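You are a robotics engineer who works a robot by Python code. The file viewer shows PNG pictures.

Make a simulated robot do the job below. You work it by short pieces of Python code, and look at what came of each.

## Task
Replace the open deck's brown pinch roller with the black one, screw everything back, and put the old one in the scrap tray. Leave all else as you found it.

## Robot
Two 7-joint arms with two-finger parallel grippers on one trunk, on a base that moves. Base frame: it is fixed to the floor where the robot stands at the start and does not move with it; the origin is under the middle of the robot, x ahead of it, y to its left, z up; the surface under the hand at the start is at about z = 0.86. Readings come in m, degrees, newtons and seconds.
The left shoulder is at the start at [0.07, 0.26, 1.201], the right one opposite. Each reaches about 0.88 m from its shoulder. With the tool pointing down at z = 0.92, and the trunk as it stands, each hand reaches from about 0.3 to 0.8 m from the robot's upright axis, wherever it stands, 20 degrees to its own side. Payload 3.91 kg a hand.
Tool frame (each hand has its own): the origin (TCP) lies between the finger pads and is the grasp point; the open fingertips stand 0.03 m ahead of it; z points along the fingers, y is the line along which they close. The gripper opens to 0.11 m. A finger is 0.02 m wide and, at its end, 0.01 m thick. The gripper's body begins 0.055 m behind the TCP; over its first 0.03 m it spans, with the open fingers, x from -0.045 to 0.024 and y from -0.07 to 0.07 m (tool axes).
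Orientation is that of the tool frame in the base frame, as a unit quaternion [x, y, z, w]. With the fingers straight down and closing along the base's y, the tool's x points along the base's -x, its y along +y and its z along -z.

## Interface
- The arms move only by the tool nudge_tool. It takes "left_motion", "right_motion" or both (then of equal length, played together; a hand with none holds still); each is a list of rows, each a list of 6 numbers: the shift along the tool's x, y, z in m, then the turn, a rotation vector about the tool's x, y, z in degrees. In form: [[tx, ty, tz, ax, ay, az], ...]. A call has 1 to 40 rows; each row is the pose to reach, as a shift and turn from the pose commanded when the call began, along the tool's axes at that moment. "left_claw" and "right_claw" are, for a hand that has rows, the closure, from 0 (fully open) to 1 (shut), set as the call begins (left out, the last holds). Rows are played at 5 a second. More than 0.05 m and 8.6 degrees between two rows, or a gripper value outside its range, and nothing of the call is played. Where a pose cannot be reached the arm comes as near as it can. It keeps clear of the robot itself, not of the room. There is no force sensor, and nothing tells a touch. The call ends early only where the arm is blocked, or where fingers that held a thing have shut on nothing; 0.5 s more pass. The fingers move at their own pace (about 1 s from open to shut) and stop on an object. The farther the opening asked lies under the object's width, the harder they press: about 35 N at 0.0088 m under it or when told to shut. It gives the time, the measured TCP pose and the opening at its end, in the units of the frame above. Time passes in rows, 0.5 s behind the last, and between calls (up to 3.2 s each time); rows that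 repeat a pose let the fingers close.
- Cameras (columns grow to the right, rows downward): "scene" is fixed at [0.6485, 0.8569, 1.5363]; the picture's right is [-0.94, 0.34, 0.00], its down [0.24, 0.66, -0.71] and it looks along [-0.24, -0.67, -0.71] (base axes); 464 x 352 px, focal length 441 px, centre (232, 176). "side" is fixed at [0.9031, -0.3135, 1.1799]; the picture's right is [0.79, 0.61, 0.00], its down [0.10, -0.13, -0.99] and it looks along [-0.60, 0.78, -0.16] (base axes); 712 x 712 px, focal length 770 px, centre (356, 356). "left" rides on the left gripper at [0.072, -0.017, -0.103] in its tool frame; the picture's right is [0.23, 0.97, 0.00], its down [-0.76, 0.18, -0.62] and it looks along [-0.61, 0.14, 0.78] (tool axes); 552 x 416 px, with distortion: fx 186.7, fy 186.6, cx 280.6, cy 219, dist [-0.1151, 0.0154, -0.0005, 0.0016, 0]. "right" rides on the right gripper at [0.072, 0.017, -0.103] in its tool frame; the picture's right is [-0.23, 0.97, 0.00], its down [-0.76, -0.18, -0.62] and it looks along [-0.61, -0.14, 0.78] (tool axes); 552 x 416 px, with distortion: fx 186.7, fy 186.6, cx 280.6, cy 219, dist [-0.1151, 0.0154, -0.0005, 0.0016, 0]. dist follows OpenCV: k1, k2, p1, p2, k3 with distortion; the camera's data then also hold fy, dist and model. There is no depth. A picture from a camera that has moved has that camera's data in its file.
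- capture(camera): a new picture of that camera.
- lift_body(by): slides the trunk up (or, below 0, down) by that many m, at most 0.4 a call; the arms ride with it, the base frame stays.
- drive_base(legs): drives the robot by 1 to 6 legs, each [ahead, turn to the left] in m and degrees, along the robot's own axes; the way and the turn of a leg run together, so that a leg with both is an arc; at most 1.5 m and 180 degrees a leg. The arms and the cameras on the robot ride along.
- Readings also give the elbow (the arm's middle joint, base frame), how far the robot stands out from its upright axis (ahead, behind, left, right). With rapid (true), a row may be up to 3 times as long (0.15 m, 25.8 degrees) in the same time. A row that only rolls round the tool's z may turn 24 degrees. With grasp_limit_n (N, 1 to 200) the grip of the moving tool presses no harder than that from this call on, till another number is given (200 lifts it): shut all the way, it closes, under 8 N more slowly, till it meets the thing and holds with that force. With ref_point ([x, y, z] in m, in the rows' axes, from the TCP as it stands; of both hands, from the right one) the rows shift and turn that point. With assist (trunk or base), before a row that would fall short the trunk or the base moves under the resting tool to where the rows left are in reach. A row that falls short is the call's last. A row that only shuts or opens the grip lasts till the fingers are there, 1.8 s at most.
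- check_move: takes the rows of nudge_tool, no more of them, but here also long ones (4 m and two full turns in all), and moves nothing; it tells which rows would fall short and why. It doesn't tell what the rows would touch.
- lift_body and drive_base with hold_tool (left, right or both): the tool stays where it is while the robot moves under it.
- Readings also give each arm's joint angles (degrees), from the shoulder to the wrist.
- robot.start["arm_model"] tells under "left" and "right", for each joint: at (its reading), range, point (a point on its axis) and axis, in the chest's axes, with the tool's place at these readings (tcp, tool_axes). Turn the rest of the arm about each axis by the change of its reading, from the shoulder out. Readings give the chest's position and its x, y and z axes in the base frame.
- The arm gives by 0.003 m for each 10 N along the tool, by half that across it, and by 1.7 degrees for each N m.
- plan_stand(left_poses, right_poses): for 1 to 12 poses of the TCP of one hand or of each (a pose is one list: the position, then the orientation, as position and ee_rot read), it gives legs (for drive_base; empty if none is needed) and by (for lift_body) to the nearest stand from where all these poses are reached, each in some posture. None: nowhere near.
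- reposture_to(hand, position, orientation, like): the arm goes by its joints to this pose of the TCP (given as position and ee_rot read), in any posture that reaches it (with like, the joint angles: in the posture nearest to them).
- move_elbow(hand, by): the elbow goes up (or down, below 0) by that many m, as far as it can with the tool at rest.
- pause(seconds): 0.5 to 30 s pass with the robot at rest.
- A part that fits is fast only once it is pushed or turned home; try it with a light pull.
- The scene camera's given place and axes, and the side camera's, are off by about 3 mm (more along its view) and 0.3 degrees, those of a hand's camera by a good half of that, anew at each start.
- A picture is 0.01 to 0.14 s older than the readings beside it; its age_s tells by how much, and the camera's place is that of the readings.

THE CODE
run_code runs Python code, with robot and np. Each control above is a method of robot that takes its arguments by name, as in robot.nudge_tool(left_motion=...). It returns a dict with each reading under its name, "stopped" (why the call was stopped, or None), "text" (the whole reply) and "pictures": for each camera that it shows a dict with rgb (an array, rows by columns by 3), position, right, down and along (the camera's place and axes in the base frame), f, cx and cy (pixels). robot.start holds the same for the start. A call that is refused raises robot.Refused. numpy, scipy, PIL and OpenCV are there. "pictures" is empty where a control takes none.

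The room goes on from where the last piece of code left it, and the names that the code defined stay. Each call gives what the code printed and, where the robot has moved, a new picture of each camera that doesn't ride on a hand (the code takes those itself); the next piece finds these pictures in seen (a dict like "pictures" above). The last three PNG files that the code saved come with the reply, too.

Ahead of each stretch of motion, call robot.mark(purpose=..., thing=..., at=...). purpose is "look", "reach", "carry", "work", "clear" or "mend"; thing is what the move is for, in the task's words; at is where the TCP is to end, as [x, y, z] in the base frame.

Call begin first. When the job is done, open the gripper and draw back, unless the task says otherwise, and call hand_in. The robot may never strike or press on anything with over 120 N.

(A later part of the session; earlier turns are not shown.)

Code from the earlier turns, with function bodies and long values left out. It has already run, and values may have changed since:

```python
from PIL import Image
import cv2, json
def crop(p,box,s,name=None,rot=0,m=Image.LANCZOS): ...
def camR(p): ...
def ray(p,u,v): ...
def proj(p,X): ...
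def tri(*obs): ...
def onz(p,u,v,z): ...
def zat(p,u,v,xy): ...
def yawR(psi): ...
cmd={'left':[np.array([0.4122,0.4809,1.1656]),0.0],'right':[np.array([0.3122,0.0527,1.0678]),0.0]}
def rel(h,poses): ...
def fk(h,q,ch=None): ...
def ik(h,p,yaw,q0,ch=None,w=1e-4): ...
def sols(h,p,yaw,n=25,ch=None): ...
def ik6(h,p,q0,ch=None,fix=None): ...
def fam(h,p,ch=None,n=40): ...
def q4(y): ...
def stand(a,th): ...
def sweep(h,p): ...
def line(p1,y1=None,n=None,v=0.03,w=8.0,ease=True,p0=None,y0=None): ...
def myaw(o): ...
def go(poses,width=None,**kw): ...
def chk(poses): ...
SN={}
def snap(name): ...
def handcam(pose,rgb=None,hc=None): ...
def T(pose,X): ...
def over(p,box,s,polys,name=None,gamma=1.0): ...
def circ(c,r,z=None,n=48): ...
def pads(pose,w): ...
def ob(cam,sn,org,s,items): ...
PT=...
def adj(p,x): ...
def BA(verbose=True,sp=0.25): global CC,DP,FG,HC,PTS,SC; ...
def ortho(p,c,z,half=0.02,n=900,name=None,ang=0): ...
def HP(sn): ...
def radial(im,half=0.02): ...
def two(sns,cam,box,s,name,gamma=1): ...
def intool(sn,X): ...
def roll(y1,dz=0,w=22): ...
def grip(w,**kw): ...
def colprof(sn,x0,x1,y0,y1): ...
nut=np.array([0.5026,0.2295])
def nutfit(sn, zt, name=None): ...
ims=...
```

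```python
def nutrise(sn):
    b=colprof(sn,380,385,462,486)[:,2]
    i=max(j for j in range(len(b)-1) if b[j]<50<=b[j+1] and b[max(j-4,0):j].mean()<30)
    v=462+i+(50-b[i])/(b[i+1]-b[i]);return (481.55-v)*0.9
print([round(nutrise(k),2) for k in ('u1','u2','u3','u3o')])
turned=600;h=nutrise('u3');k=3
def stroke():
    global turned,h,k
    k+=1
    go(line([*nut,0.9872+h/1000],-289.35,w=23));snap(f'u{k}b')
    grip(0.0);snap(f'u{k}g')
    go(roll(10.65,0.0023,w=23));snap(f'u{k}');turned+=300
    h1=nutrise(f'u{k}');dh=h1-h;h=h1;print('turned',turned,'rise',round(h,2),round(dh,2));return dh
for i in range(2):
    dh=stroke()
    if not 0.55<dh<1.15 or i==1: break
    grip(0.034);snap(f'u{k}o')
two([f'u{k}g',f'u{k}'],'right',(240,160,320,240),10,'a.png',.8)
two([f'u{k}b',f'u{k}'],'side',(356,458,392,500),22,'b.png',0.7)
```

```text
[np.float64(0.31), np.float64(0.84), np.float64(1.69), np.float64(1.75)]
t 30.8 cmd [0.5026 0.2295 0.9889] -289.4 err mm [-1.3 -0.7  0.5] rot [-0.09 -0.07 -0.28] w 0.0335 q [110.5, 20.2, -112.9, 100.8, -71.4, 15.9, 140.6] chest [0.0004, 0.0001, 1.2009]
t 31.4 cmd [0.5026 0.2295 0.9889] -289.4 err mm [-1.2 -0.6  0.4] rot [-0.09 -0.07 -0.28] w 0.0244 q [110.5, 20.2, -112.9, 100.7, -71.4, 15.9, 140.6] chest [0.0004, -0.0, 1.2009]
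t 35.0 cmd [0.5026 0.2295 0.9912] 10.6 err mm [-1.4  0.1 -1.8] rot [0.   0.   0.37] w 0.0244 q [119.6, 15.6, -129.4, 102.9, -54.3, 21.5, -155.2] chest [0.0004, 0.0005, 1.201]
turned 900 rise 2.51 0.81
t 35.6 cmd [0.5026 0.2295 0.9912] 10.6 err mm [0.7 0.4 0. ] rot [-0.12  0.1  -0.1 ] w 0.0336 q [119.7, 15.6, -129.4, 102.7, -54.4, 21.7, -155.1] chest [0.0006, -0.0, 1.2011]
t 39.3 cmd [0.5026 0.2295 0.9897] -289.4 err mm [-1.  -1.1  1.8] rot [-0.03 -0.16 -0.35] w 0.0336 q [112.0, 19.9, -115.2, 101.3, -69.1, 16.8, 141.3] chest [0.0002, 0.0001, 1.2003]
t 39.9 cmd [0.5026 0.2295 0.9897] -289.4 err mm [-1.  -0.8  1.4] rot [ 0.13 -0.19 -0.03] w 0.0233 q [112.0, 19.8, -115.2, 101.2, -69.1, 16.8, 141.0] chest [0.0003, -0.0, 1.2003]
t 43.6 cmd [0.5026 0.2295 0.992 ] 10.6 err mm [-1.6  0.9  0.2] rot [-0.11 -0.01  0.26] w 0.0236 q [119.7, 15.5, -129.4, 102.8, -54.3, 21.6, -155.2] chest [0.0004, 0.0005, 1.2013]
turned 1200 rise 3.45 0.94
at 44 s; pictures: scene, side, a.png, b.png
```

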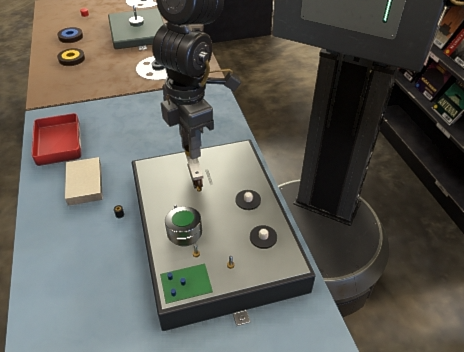

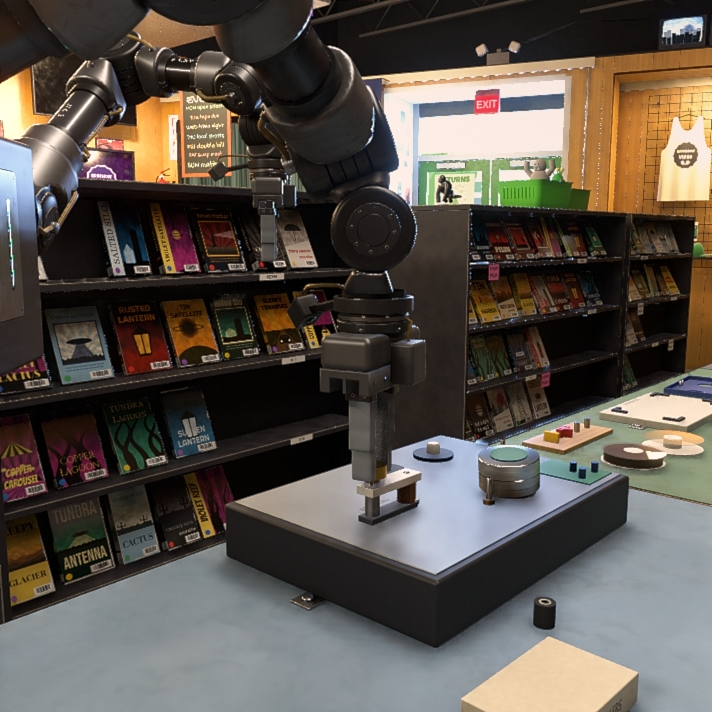

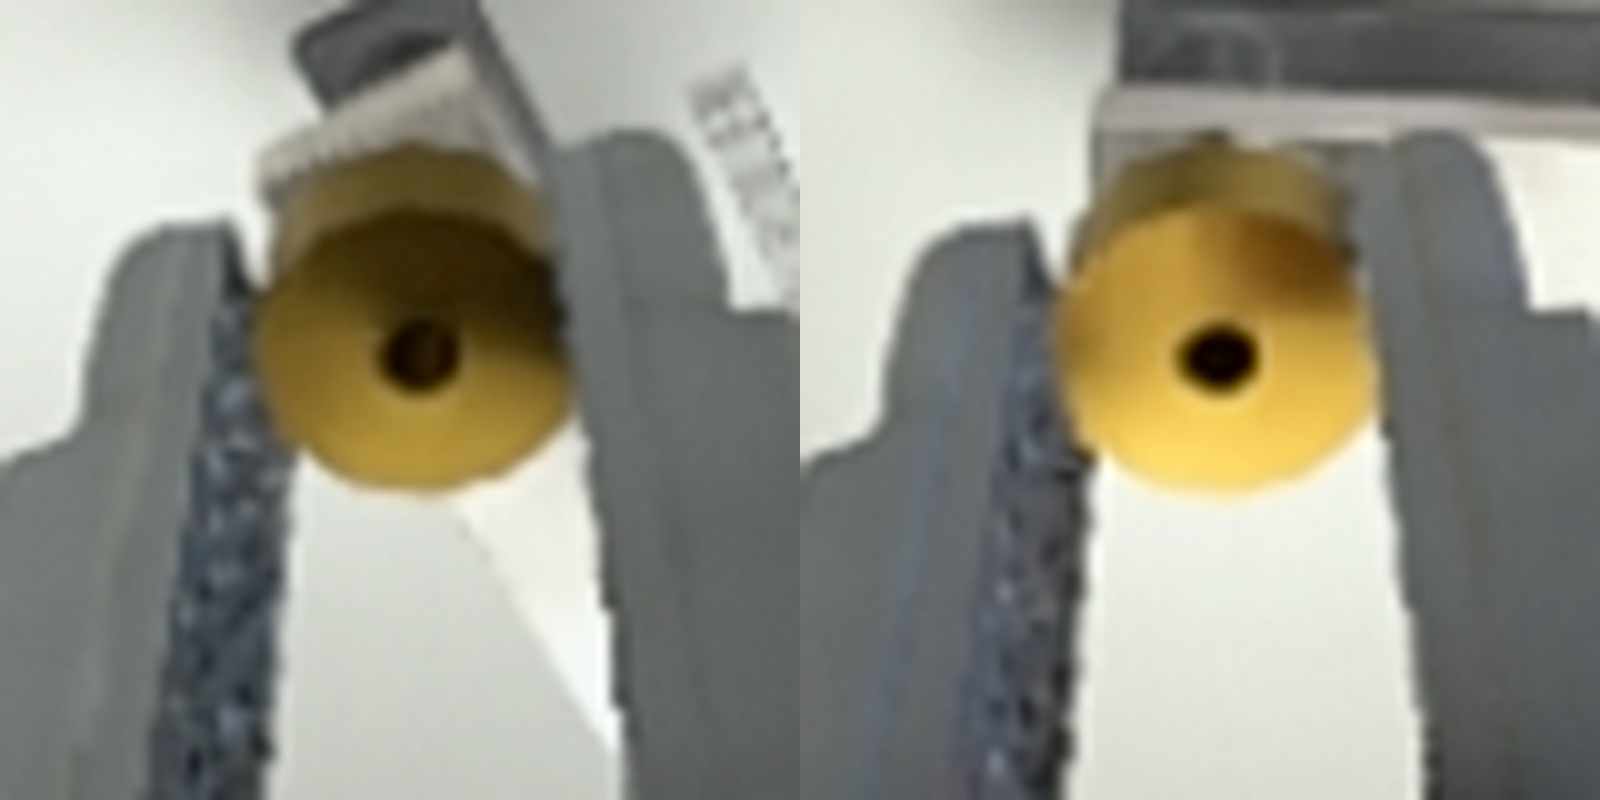

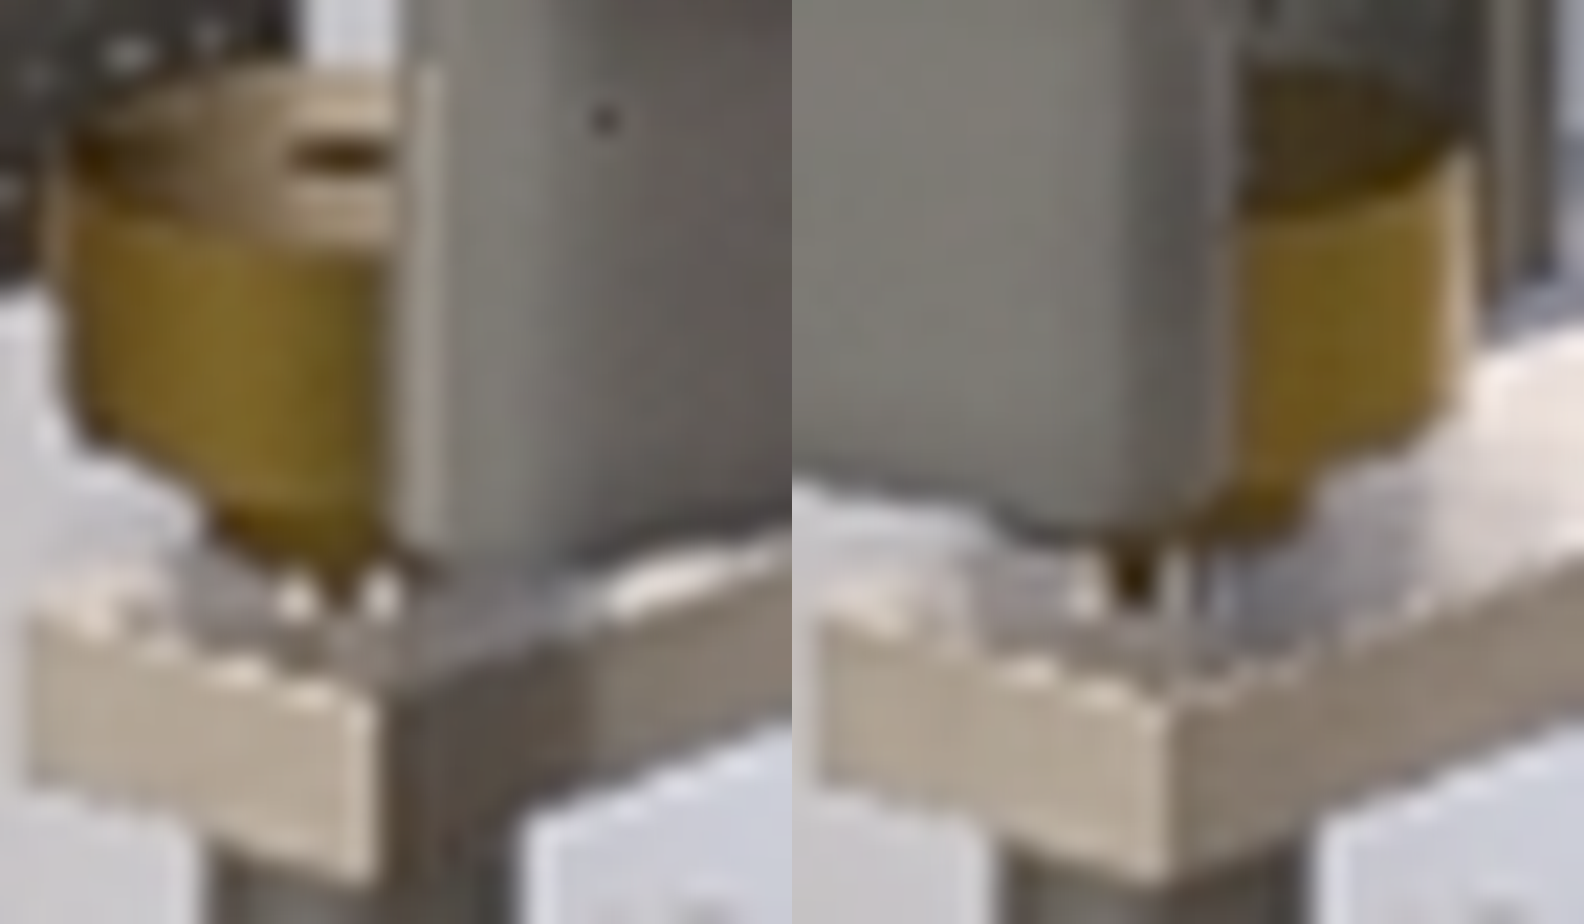

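```python
for i in range(3):
    grip(0.034);snap(f'u{k}o');print('open',nutrise(f'u{k}o'))
    dh=stroke()
    if not 0.6<dh<1.1: break
two([f'u{k}g',f'u{k}'],'right',(240,160,320,240),10,'a.png',.8)
two([f'u{k}b',f'u{k}'],'side',(356,454,392,496),22,'b.png',0.7)
```

```text
t 44.1 cmd [0.5026 0.2295 0.992 ] 10.6 err mm [-0.6  0.   0.2] rot [ 0.01 -0.11 -0.1 ] w 0.0341 q [119.8, 15.5, -129.4, 102.7, -54.4, 21.7, -155.1] chest [0.0012, -0.0002, 1.202]
open 3.2926744186046393
t 47.8 cmd [0.5026 0.2295 0.9906] -289.4 err mm [-0.1  1.2  0.4] rot [ 0.03  0.16 -0.19] w 0.0341 q [111.9, 19.9, -115.1, 101.0, -69.0, 17.0, 140.9] chest [0.0015, -0.0001, 1.2019]
t 48.6 cmd [0.5026 0.2295 0.9906] -289.4 err mm [-0.7  0.1  0.7] rot [ 0.03  0.16 -0.19] w 0.0247 q [111.8, 20.0, -115.0, 101.1, -69.1, 17.0, 141.0] chest [0.0009, -0.0001, 1.2019]
t 52.2 cmd [0.5026 0.2295 0.9929] 10.6 err mm [-2.   0.8 -0.3] rot [0.1  0.12 0.13] w 0.0247 q [119.5, 16.0, -128.6, 102.7, -55.1, 21.5, -155.4] chest [0.0008, -0.0, 1.2018]
turned 1500 rise 5.14 1.69
at 52 s; pictures: scene, side, a.png, b.png
```

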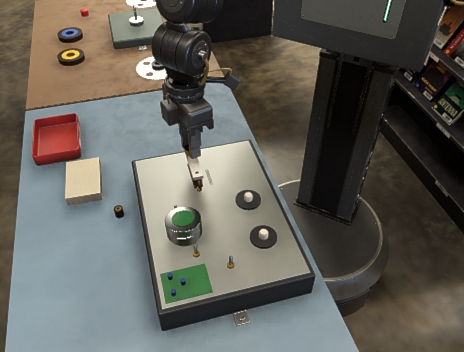

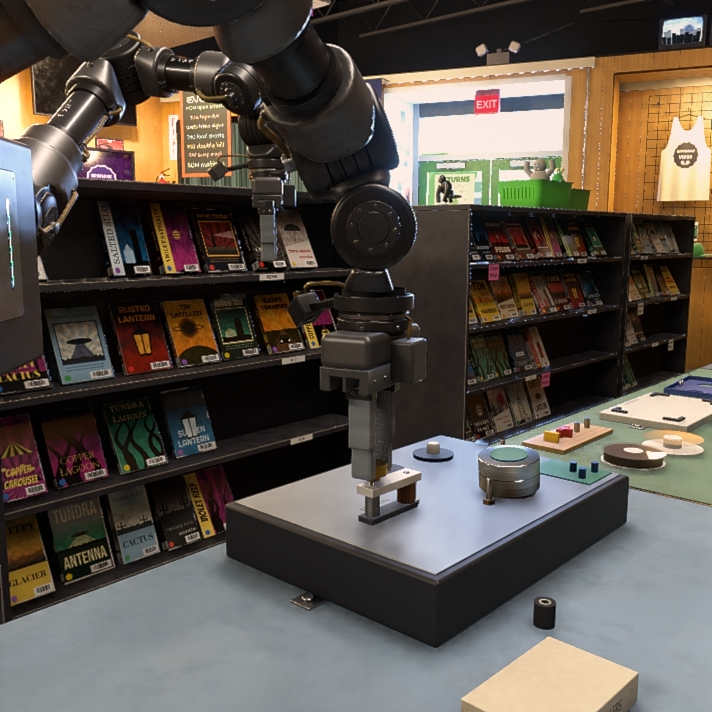

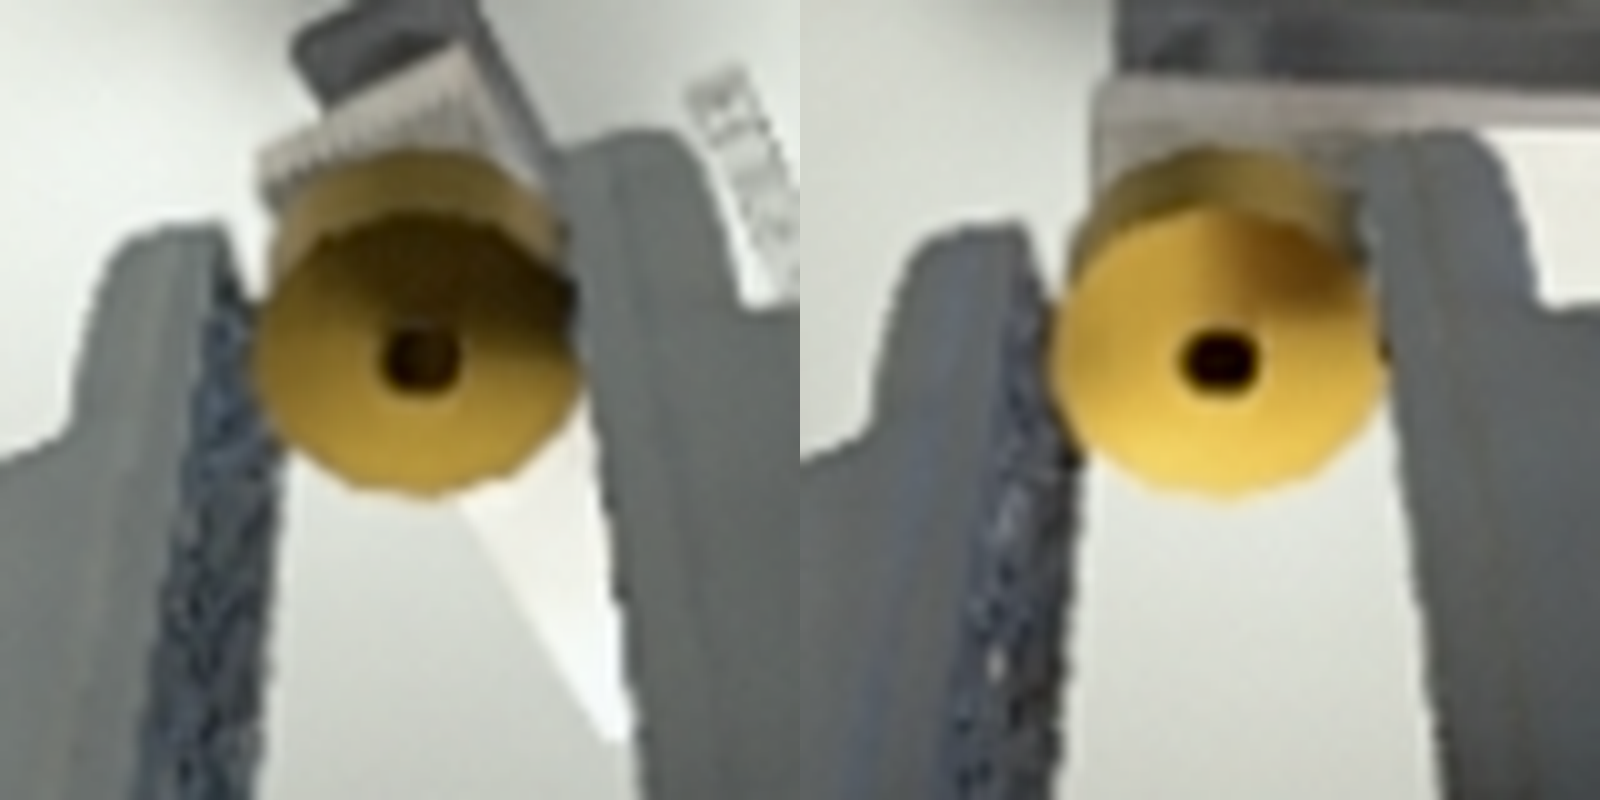

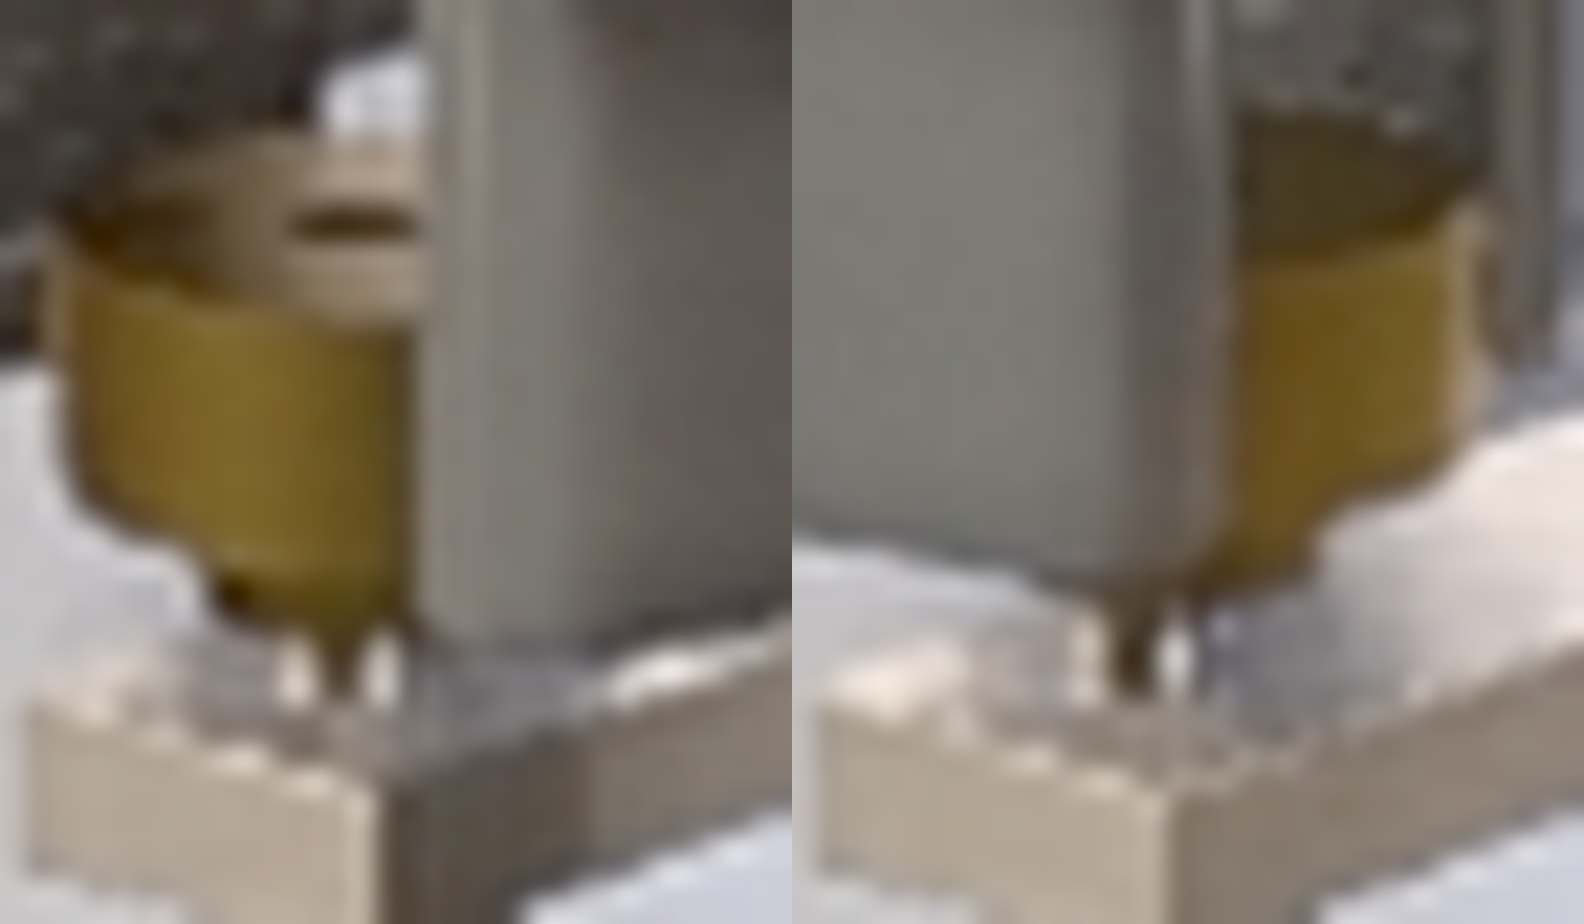

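```python
robot.mark(purpose='carry',thing="thumb nut off its stud",at=[*map(float,nut),1.008])
go(line([*nut,0.9959],n=2));snap('nl1');h1=nutrise('nl1');print(h1)
if h1>7.3:
    go(line([*nut,1.008],n=5));snap('nl2')
    crop(SN['nl2']['side'],(340,430,430,530),11,'a.png')
    crop(SN['nl2']['right'],(200,110,400,260),6,'b.png')
```

```text
t 52.9 cmd [0.5026 0.2295 0.9959] 10.6 err mm [-1.2  0.3  0.6] rot [0.09 0.24 0.02] w 0.0247 q [119.7, 16.0, -128.4, 102.7, -55.3, 21.9, -155.3] chest [0.001, 0.0001, 1.2018]
7.30282122905029
t 54.1 cmd [0.5026 0.2295 1.008 ] 10.6 err mm [-0.6  1.2 -0.7] rot [-0.01  0.11  0.02] w 0.0247 q [121.1, 16.2, -128.0, 102.8, -56.0, 23.1, -155.4] chest [0.0011, -0.0, 1.2018]
at 54 s; pictures: scene, side, a.png, b.png
```

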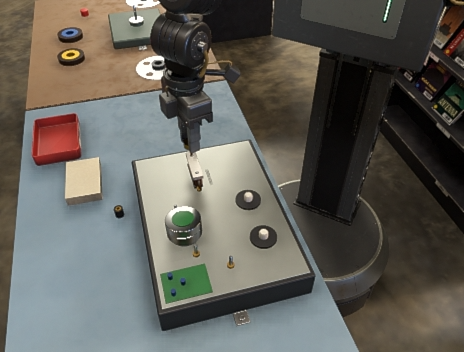

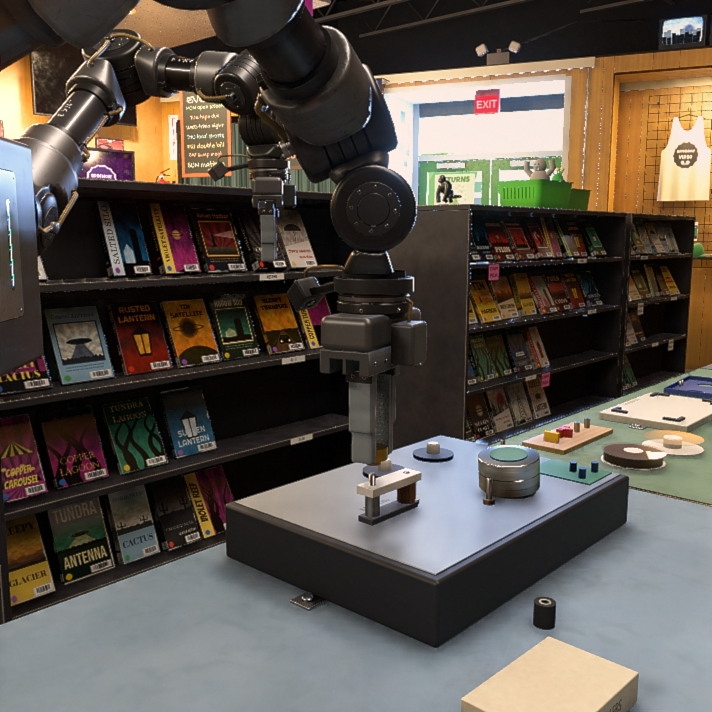

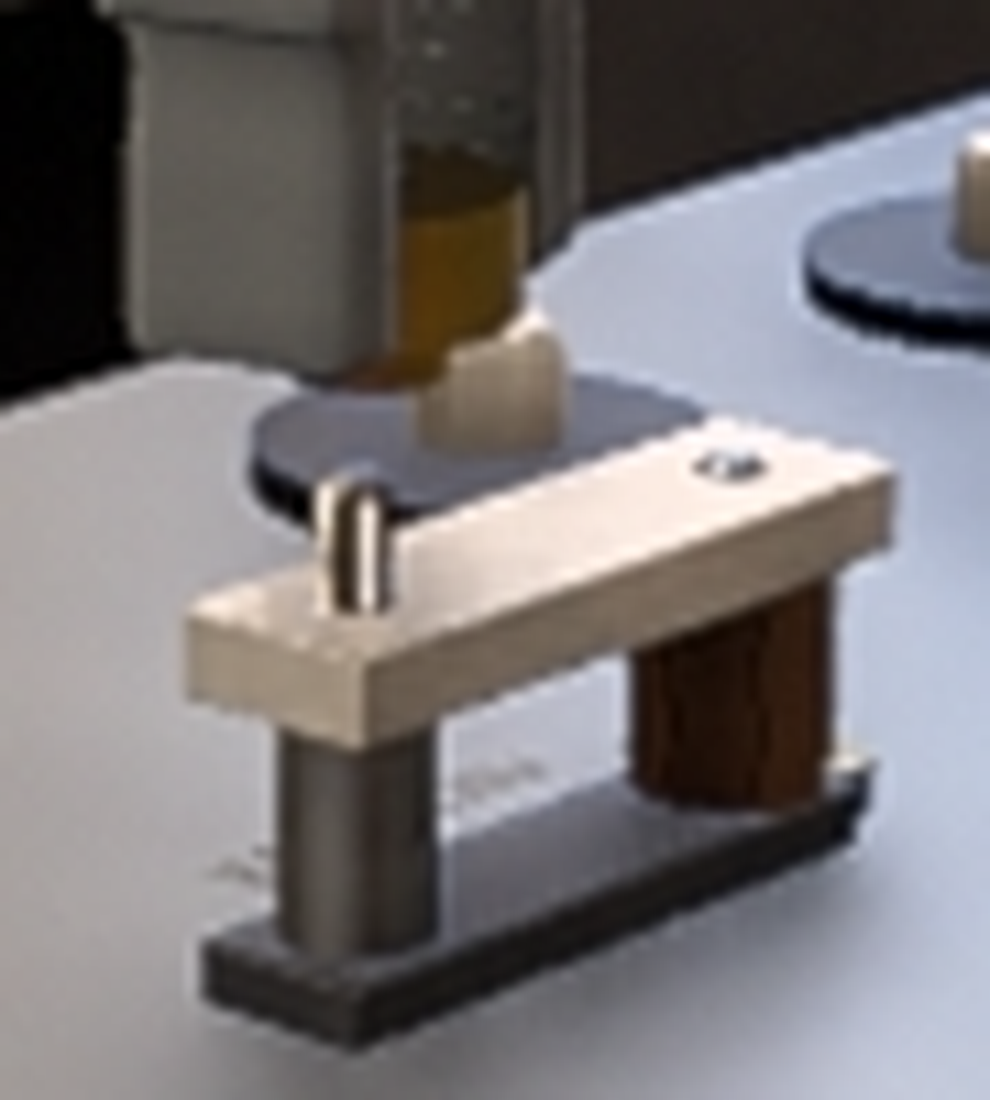

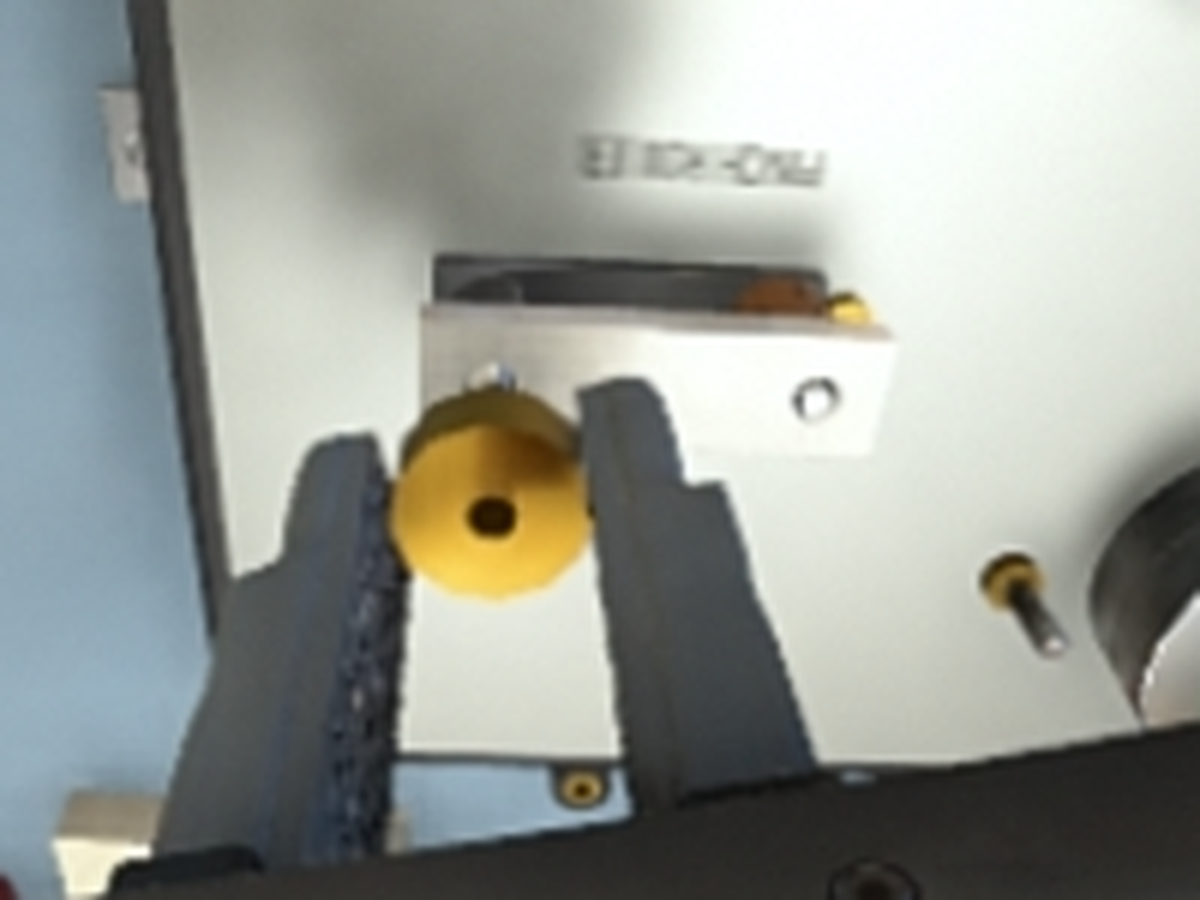

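```python
SN['nl2']['sp']=0.4
for k_ in ('hover','n_open','n_grip'): SN[k_]['sp']=0.35
SN['u1']['sp']=0.8
PT['guide']=[0.57,0.335,0.94];PT['dcorner']=[0.608,0.17,0.9163];PT['pc3']=[0.511,0.219,0.95];PT['pc4']=[0.492,0.22,0.95]
ob('right','nl2',(200,110),6,[('pin',815,399),('black',581,790),('pc2',897,342,.5),('pc1',873,457,.5),('guide',1054,645,.4)])
ob('right','u1',(130,100),5,[('pin',459,418,.5),('pc1',388,360,.7),('pc2',408,465,.7)])
ob('side','nl2',(330,420),4,[('guide',638,233,.5),('dcorner',425,618,.5)])
ob('scene','nl2',(20,100),4,[('guide',621,424,.5),('dcorner',461,246,.5)])
ob('side','nl2',(340,430),11,[('pc3',364,656,.5),('pc4',185,616,.5)])
ob('right','n_open',(240,160),10,[('pc4',472,100,.8),('pc3',255,205,.8)])
ob('right','nl2',(200,110),6,[('pc4',420,320,.8)])
BA()
S=dict(SC);
c=PTS['pc3'];print(zat(S,340+364/11,430+750/11,c[:2]))
pl=[]
ex=np.array([np.cos(np.radians(-4.35)),np.sin(np.radians(-4.35)),0]);ey=np.array([-ex[1],ex[0],0]);ez=np.array([0,0,1.])
def D(x,y,z): return np.array([*nut,0])+ex*x+ey*y+ez*z
def rect(x0,x1,y0,y1,z): return np.array([D(x0,y0,z),D(x1,y0,z),D(x1,y1,z),D(x0,y1,z),D(x0,y0,z)])
pl=[(rect(-.01,.01,-.011,.061,0.9503),'red'),(rect(-.01,.01,-.011,.061,0.9423),'red'),(rect(-.008,.008,-.011,.058,0.9163),'lime'),(rect(-.008,.008,-.011,.058,0.9213),'cyan'),(circ(D(0,.05,.9218),.0085),'yellow')]
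S['rgb']=SN['nl2']['side']['rgb']
over(S,(350,460,430,530),14,pl,'a.png')
over(HP('nl2'),(255,135,365,200),11,pl,'b.png')
```

```text
[-1.06 -0.09 -0.58 -0.14  0.03  0.09  2.44  1.26 -3.51 -0.24  0.15  0.26 -1.37 -0.83  1.87  0.13  0.1  -0.08 -0.38  0.85 -0.03] rms 0.45402403973341554
nut [0.5024 0.2292 0.967 ] [0.24 0.29 0.46]
pin [0.5063 0.2791 0.9507] [0.29 0.4  0.5 ]
pc1 [0.517  0.2896 0.9503] [0.36 0.51 0.59]
pc2 [0.4974 0.2909 0.9501] [0.4  0.54 0.65]
black [0.6637 0.2503 0.8781] [0.78 0.59 0.83]
guide [0.5647 0.3374 0.941 ] [0.56 0.75 0.7 ]
dcorner [0.6079 0.1699 0.916 ] [0.81 1.04 0.81]
pc3 [0.5112 0.2182 0.9511] [0.53 0.66 0.65]
pc4 [0.4917 0.2197 0.9502] [0.44 0.5  0.61]
{'hover': array([ 0.18,  0.22, -0.54]), 'n_grip': array([0.04, 0.08, 0.31]), 'n_open': array([-0.25, -0.24,  0.34]), 'nl2': array([-0.01, -0.28, -0.2 ]), 'u1': array([0.38, 0.69, 0.2 ])}
[0.5113 0.2183 0.9432]
at 54 s; pictures: a.png, b.png
```

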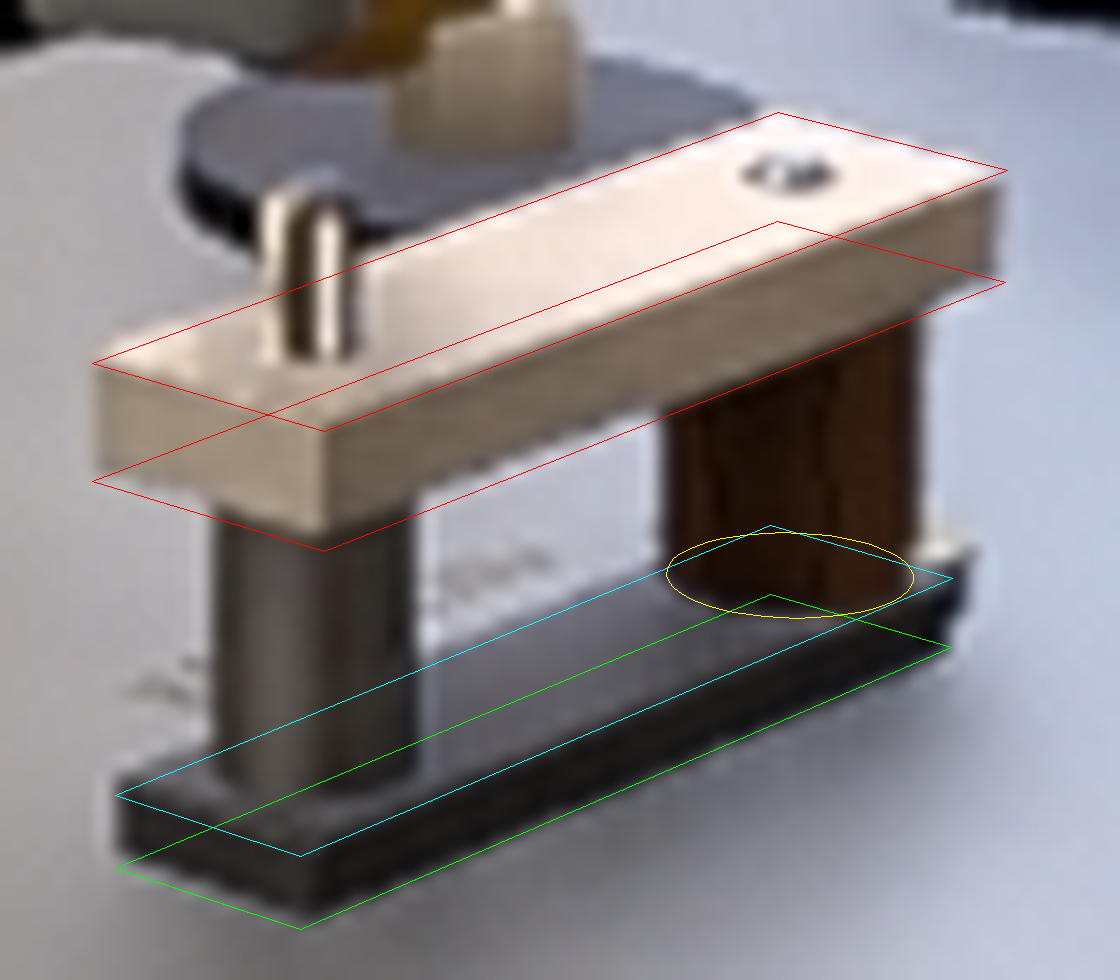

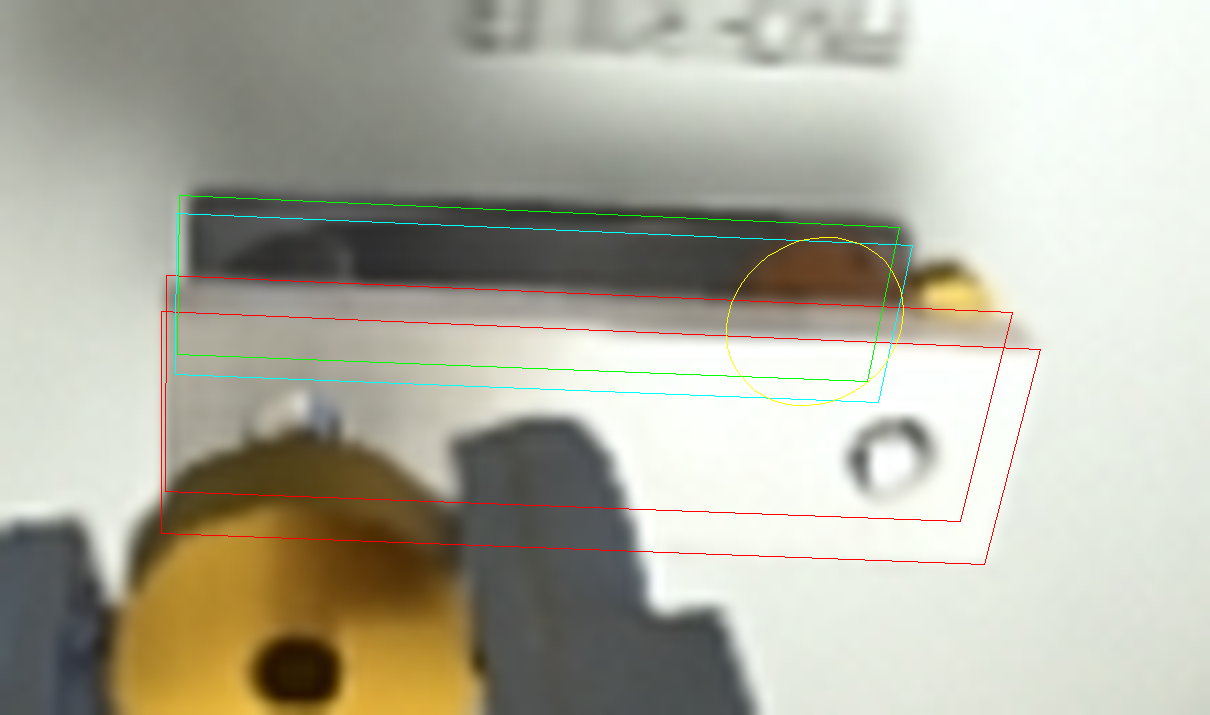

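```python
def curve(ctrl,y1=None,v=0.03,w=8.0,v0=0.004,v1=0.003,acc=0.008,yspan=(0.05,0.85)):
    # smooth path through a clamped B-spline control polygon starting at the commanded pose; speeds in m per row
    from scipy.interpolate import BSpline
    p0,y0=cmd['right'];y1=y0 if y1 is None else y1
    C=np.array([p0]+[np.array(c,float) for c in ctrl]);kk=min(2,len(C)-1)
    t=np.r_[np.zeros(kk),np.linspace(0,1,len(C)-kk+1),np.ones(kk)];X=BSpline(t,C,kk)(np.linspace(0,1,2000))
    s=np.r_[0,np.cumsum(np.linalg.norm(np.diff(X,axis=0),axis=1))];Ls=s[-1]
    if abs(y1-y0)>1e-6: v=min(v,w/abs(y1-y0)*Ls*(yspan[1]-yspan[0]))
    sp=np.minimum(v,np.minimum(np.sqrt(v0**2+2*acc*s),np.sqrt(v1**2+2*acc*.5*(Ls-s))))
    tt=np.r_[0,np.cumsum(np.diff(s)/((sp[1:]+sp[:-1])/2))];n=int(np.ceil(tt[-1]));si=np.interp(np.arange(1,n+1)/n*tt[-1],tt,s)
    return [(np.array([np.interp(a,s,X[:,j]) for j in range(3)]),y0+(y1-y0)*np.clip((a/Ls-yspan[0])/(yspan[1]-yspan[0]),0,1)) for a in si]
NP=np.array([0.435,0.225,0.9527]);NY=-34.35
ps=curve([[*NP[:2],1.010],NP],NY);print(len(ps))
robot.mark(purpose='carry',thing="thumb nut to a free patch of the deck",at=list(map(float,NP)))
go(ps);snap('np')
crop(SN['np']['side'],(280,440,370,530),11,'a.png')
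two(['nl2','np'],'right',(240,160,320,240),10,'b.png',.8)
S['rgb']=SN['np']['side']['rgb'];over(S,(290,470,350,525),16,[(circ(NP,0.007,0.9165),'red')],'c.png')
```

```text
9
t 56.4 cmd [0.435  0.225  0.9527] -34.4 err mm [-2.1  0.8  1.3] rot [ 0.   0.  -0.2] w 0.0247 q [113.0, 13.7, -121.4, 111.6, -58.5, 11.8, -98.9] chest [-0.0003, -0.0004, 1.2013]
at 56 s; pictures: scene, side, a.png, b.png, c.png
```

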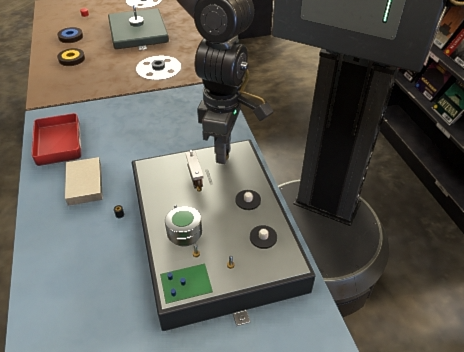

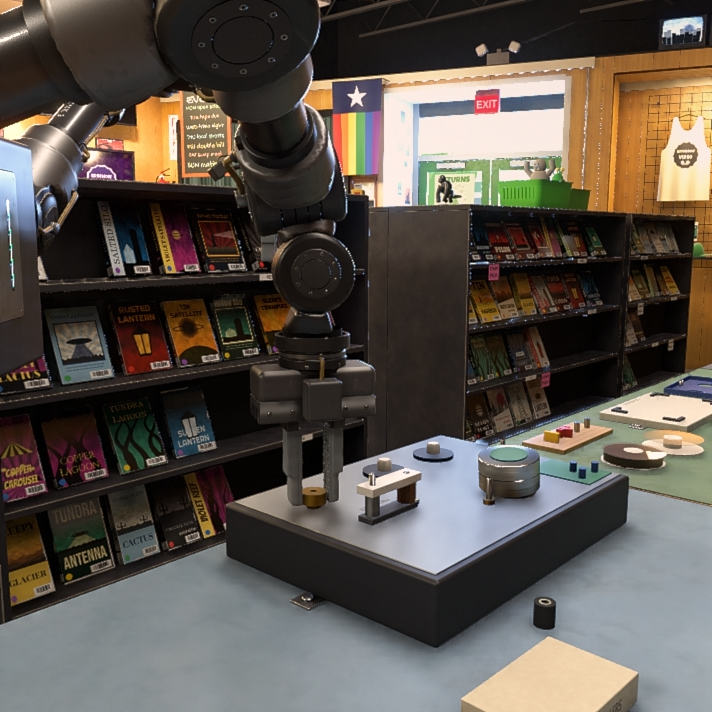

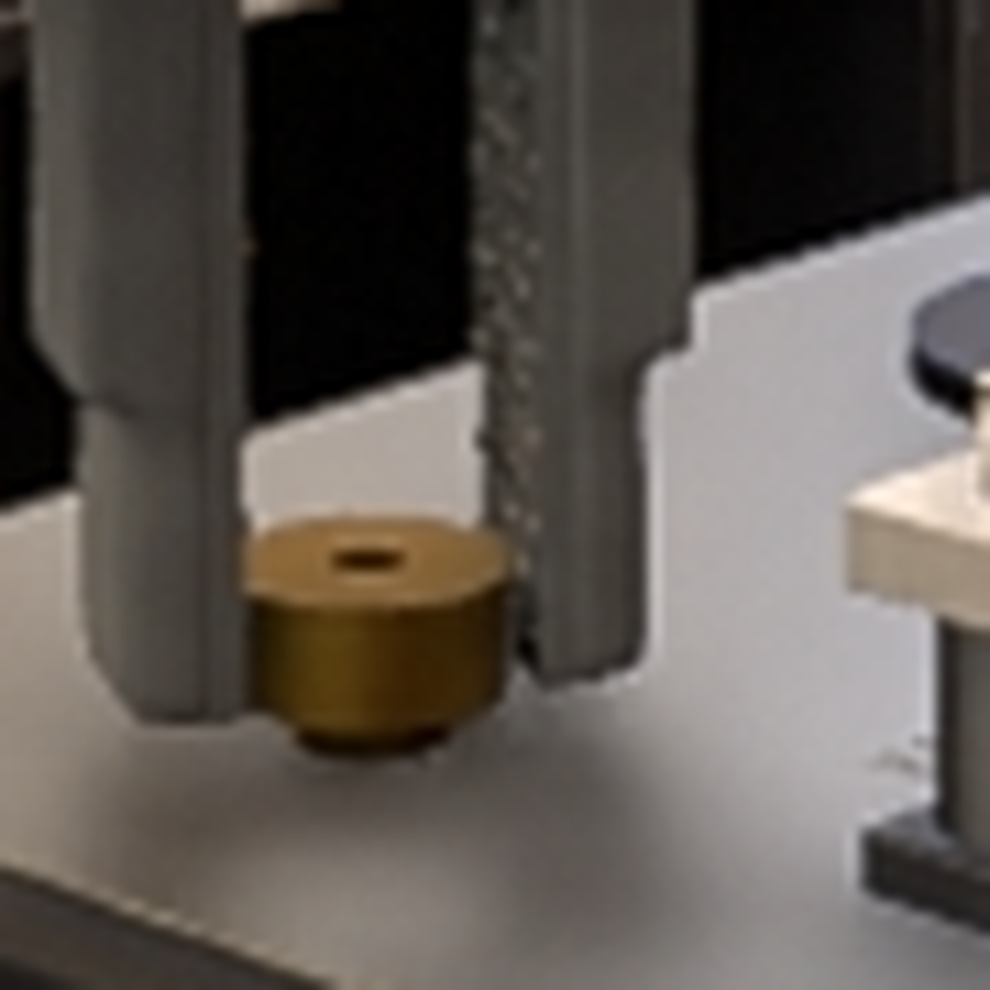

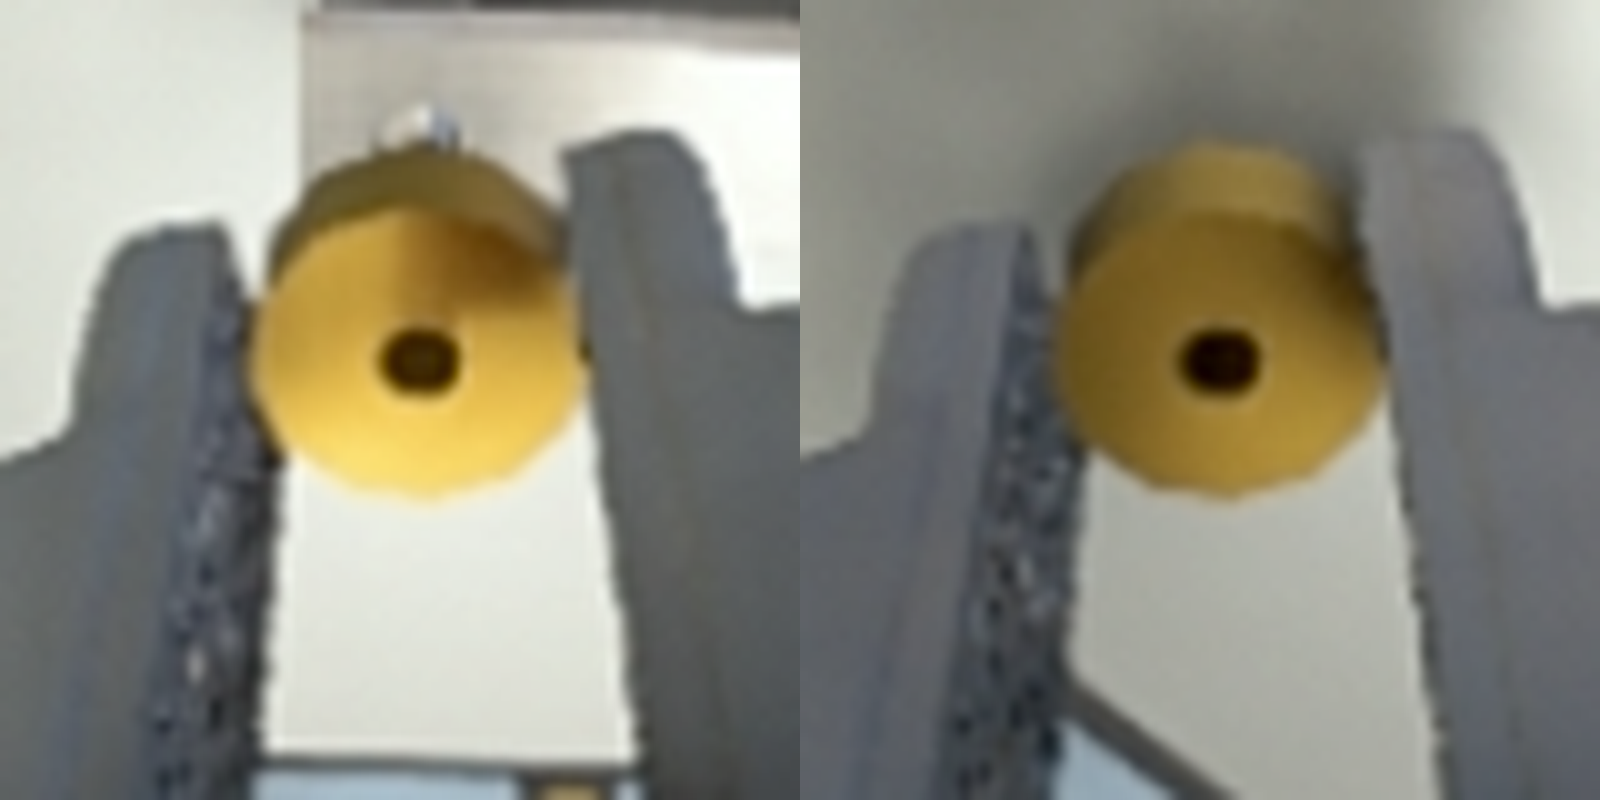

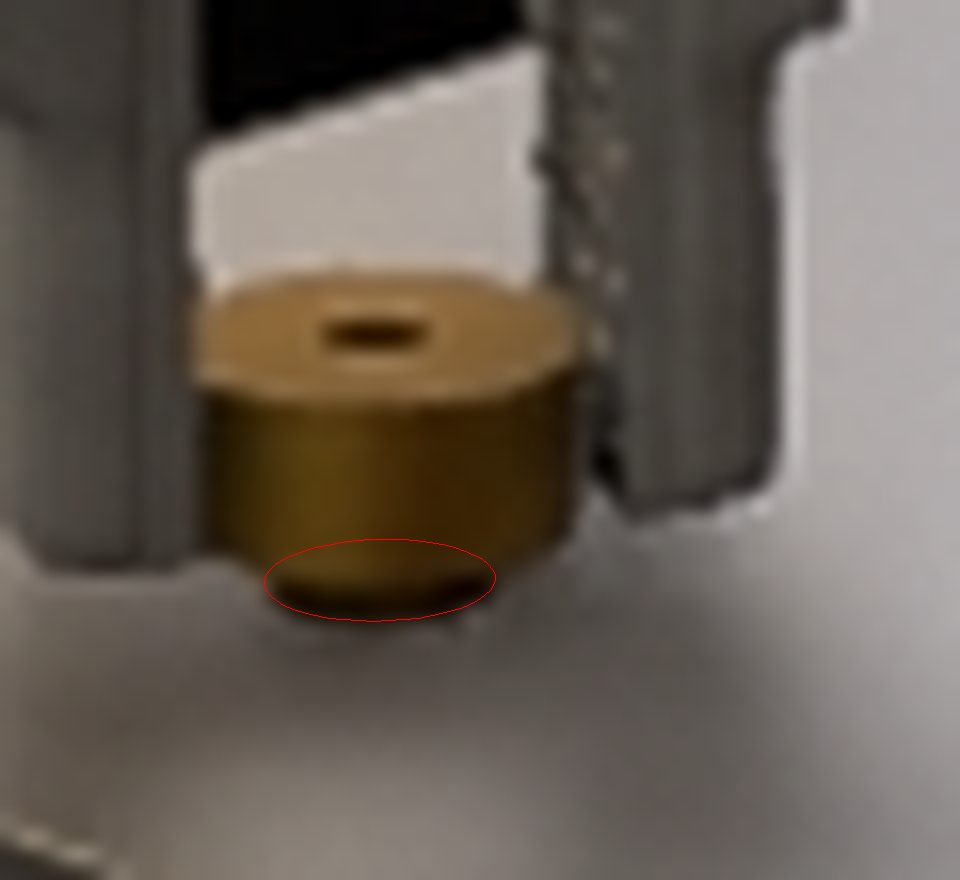

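```python
robot.mark(purpose='clear',thing="thumb nut",at=list(map(float,NP)))
grip(0.034);snap('npo')
PY=-94.35
PG=D(0,0.025,0.9740)
robot.mark(purpose='reach',thing="keeper plate over the pinch roller",at=list(map(float,PG)))
ps=curve([[*NP[:2],0.985],[*NP[:2],1.006],[*PG[:2],1.006],[*PG[:2],0.99],PG],PY,yspan=(0.15,0.8));print(len(ps))
go(ps);snap('p0')
two(['np','npo'],'side',(290,470,340,520),16,'a.png',.8)
def rect(x0,x1,y0,y1,z): return np.array([D(x0,y0,z),D(x1,y0,z),D(x1,y1,z),D(x0,y1,z),D(x0,y0,z)])
pl=[(rect(-.01,.01,-.0105,.0605,0.9508),'lime'),(D(0,.05,.9508),'red'),(D(0,0,.9508),'red'),(D(0,0,.962),'red')]+pads(cmd['right'],0.0358)
def SP(sn): return dict(SC,rgb=SN[sn]['side']['rgb'])
over(SP('p0'),(345,450,435,530),12,pl,'b.png')
over(HP('p0'),(220,120,340,250),8,pl,'c.png')
```

```text
t 57.0 cmd [0.435  0.225  0.9527] -34.4 err mm [-2.4  1.2  1.1] rot [-0.03 -0.11 -0.2 ] w 0.0338 q [112.9, 13.6, -121.4, 111.5, -58.5, 11.8, -98.9] chest [-0.0004, -0.0003, 1.2013]
13
t 60.0 cmd [0.5045 0.2544 0.974 ] -94.3 err mm [-0.2  0.1  2.4] rot [-0.25 -0.07 -0.19] w 0.0338 q [111.1, 15.3, -118.9, 95.2, -65.6, 18.3, -55.1] chest [-0.0003, -0.0003, 1.2009]
at 60 s; pictures: scene, side, a.png, b.png, c.png
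```

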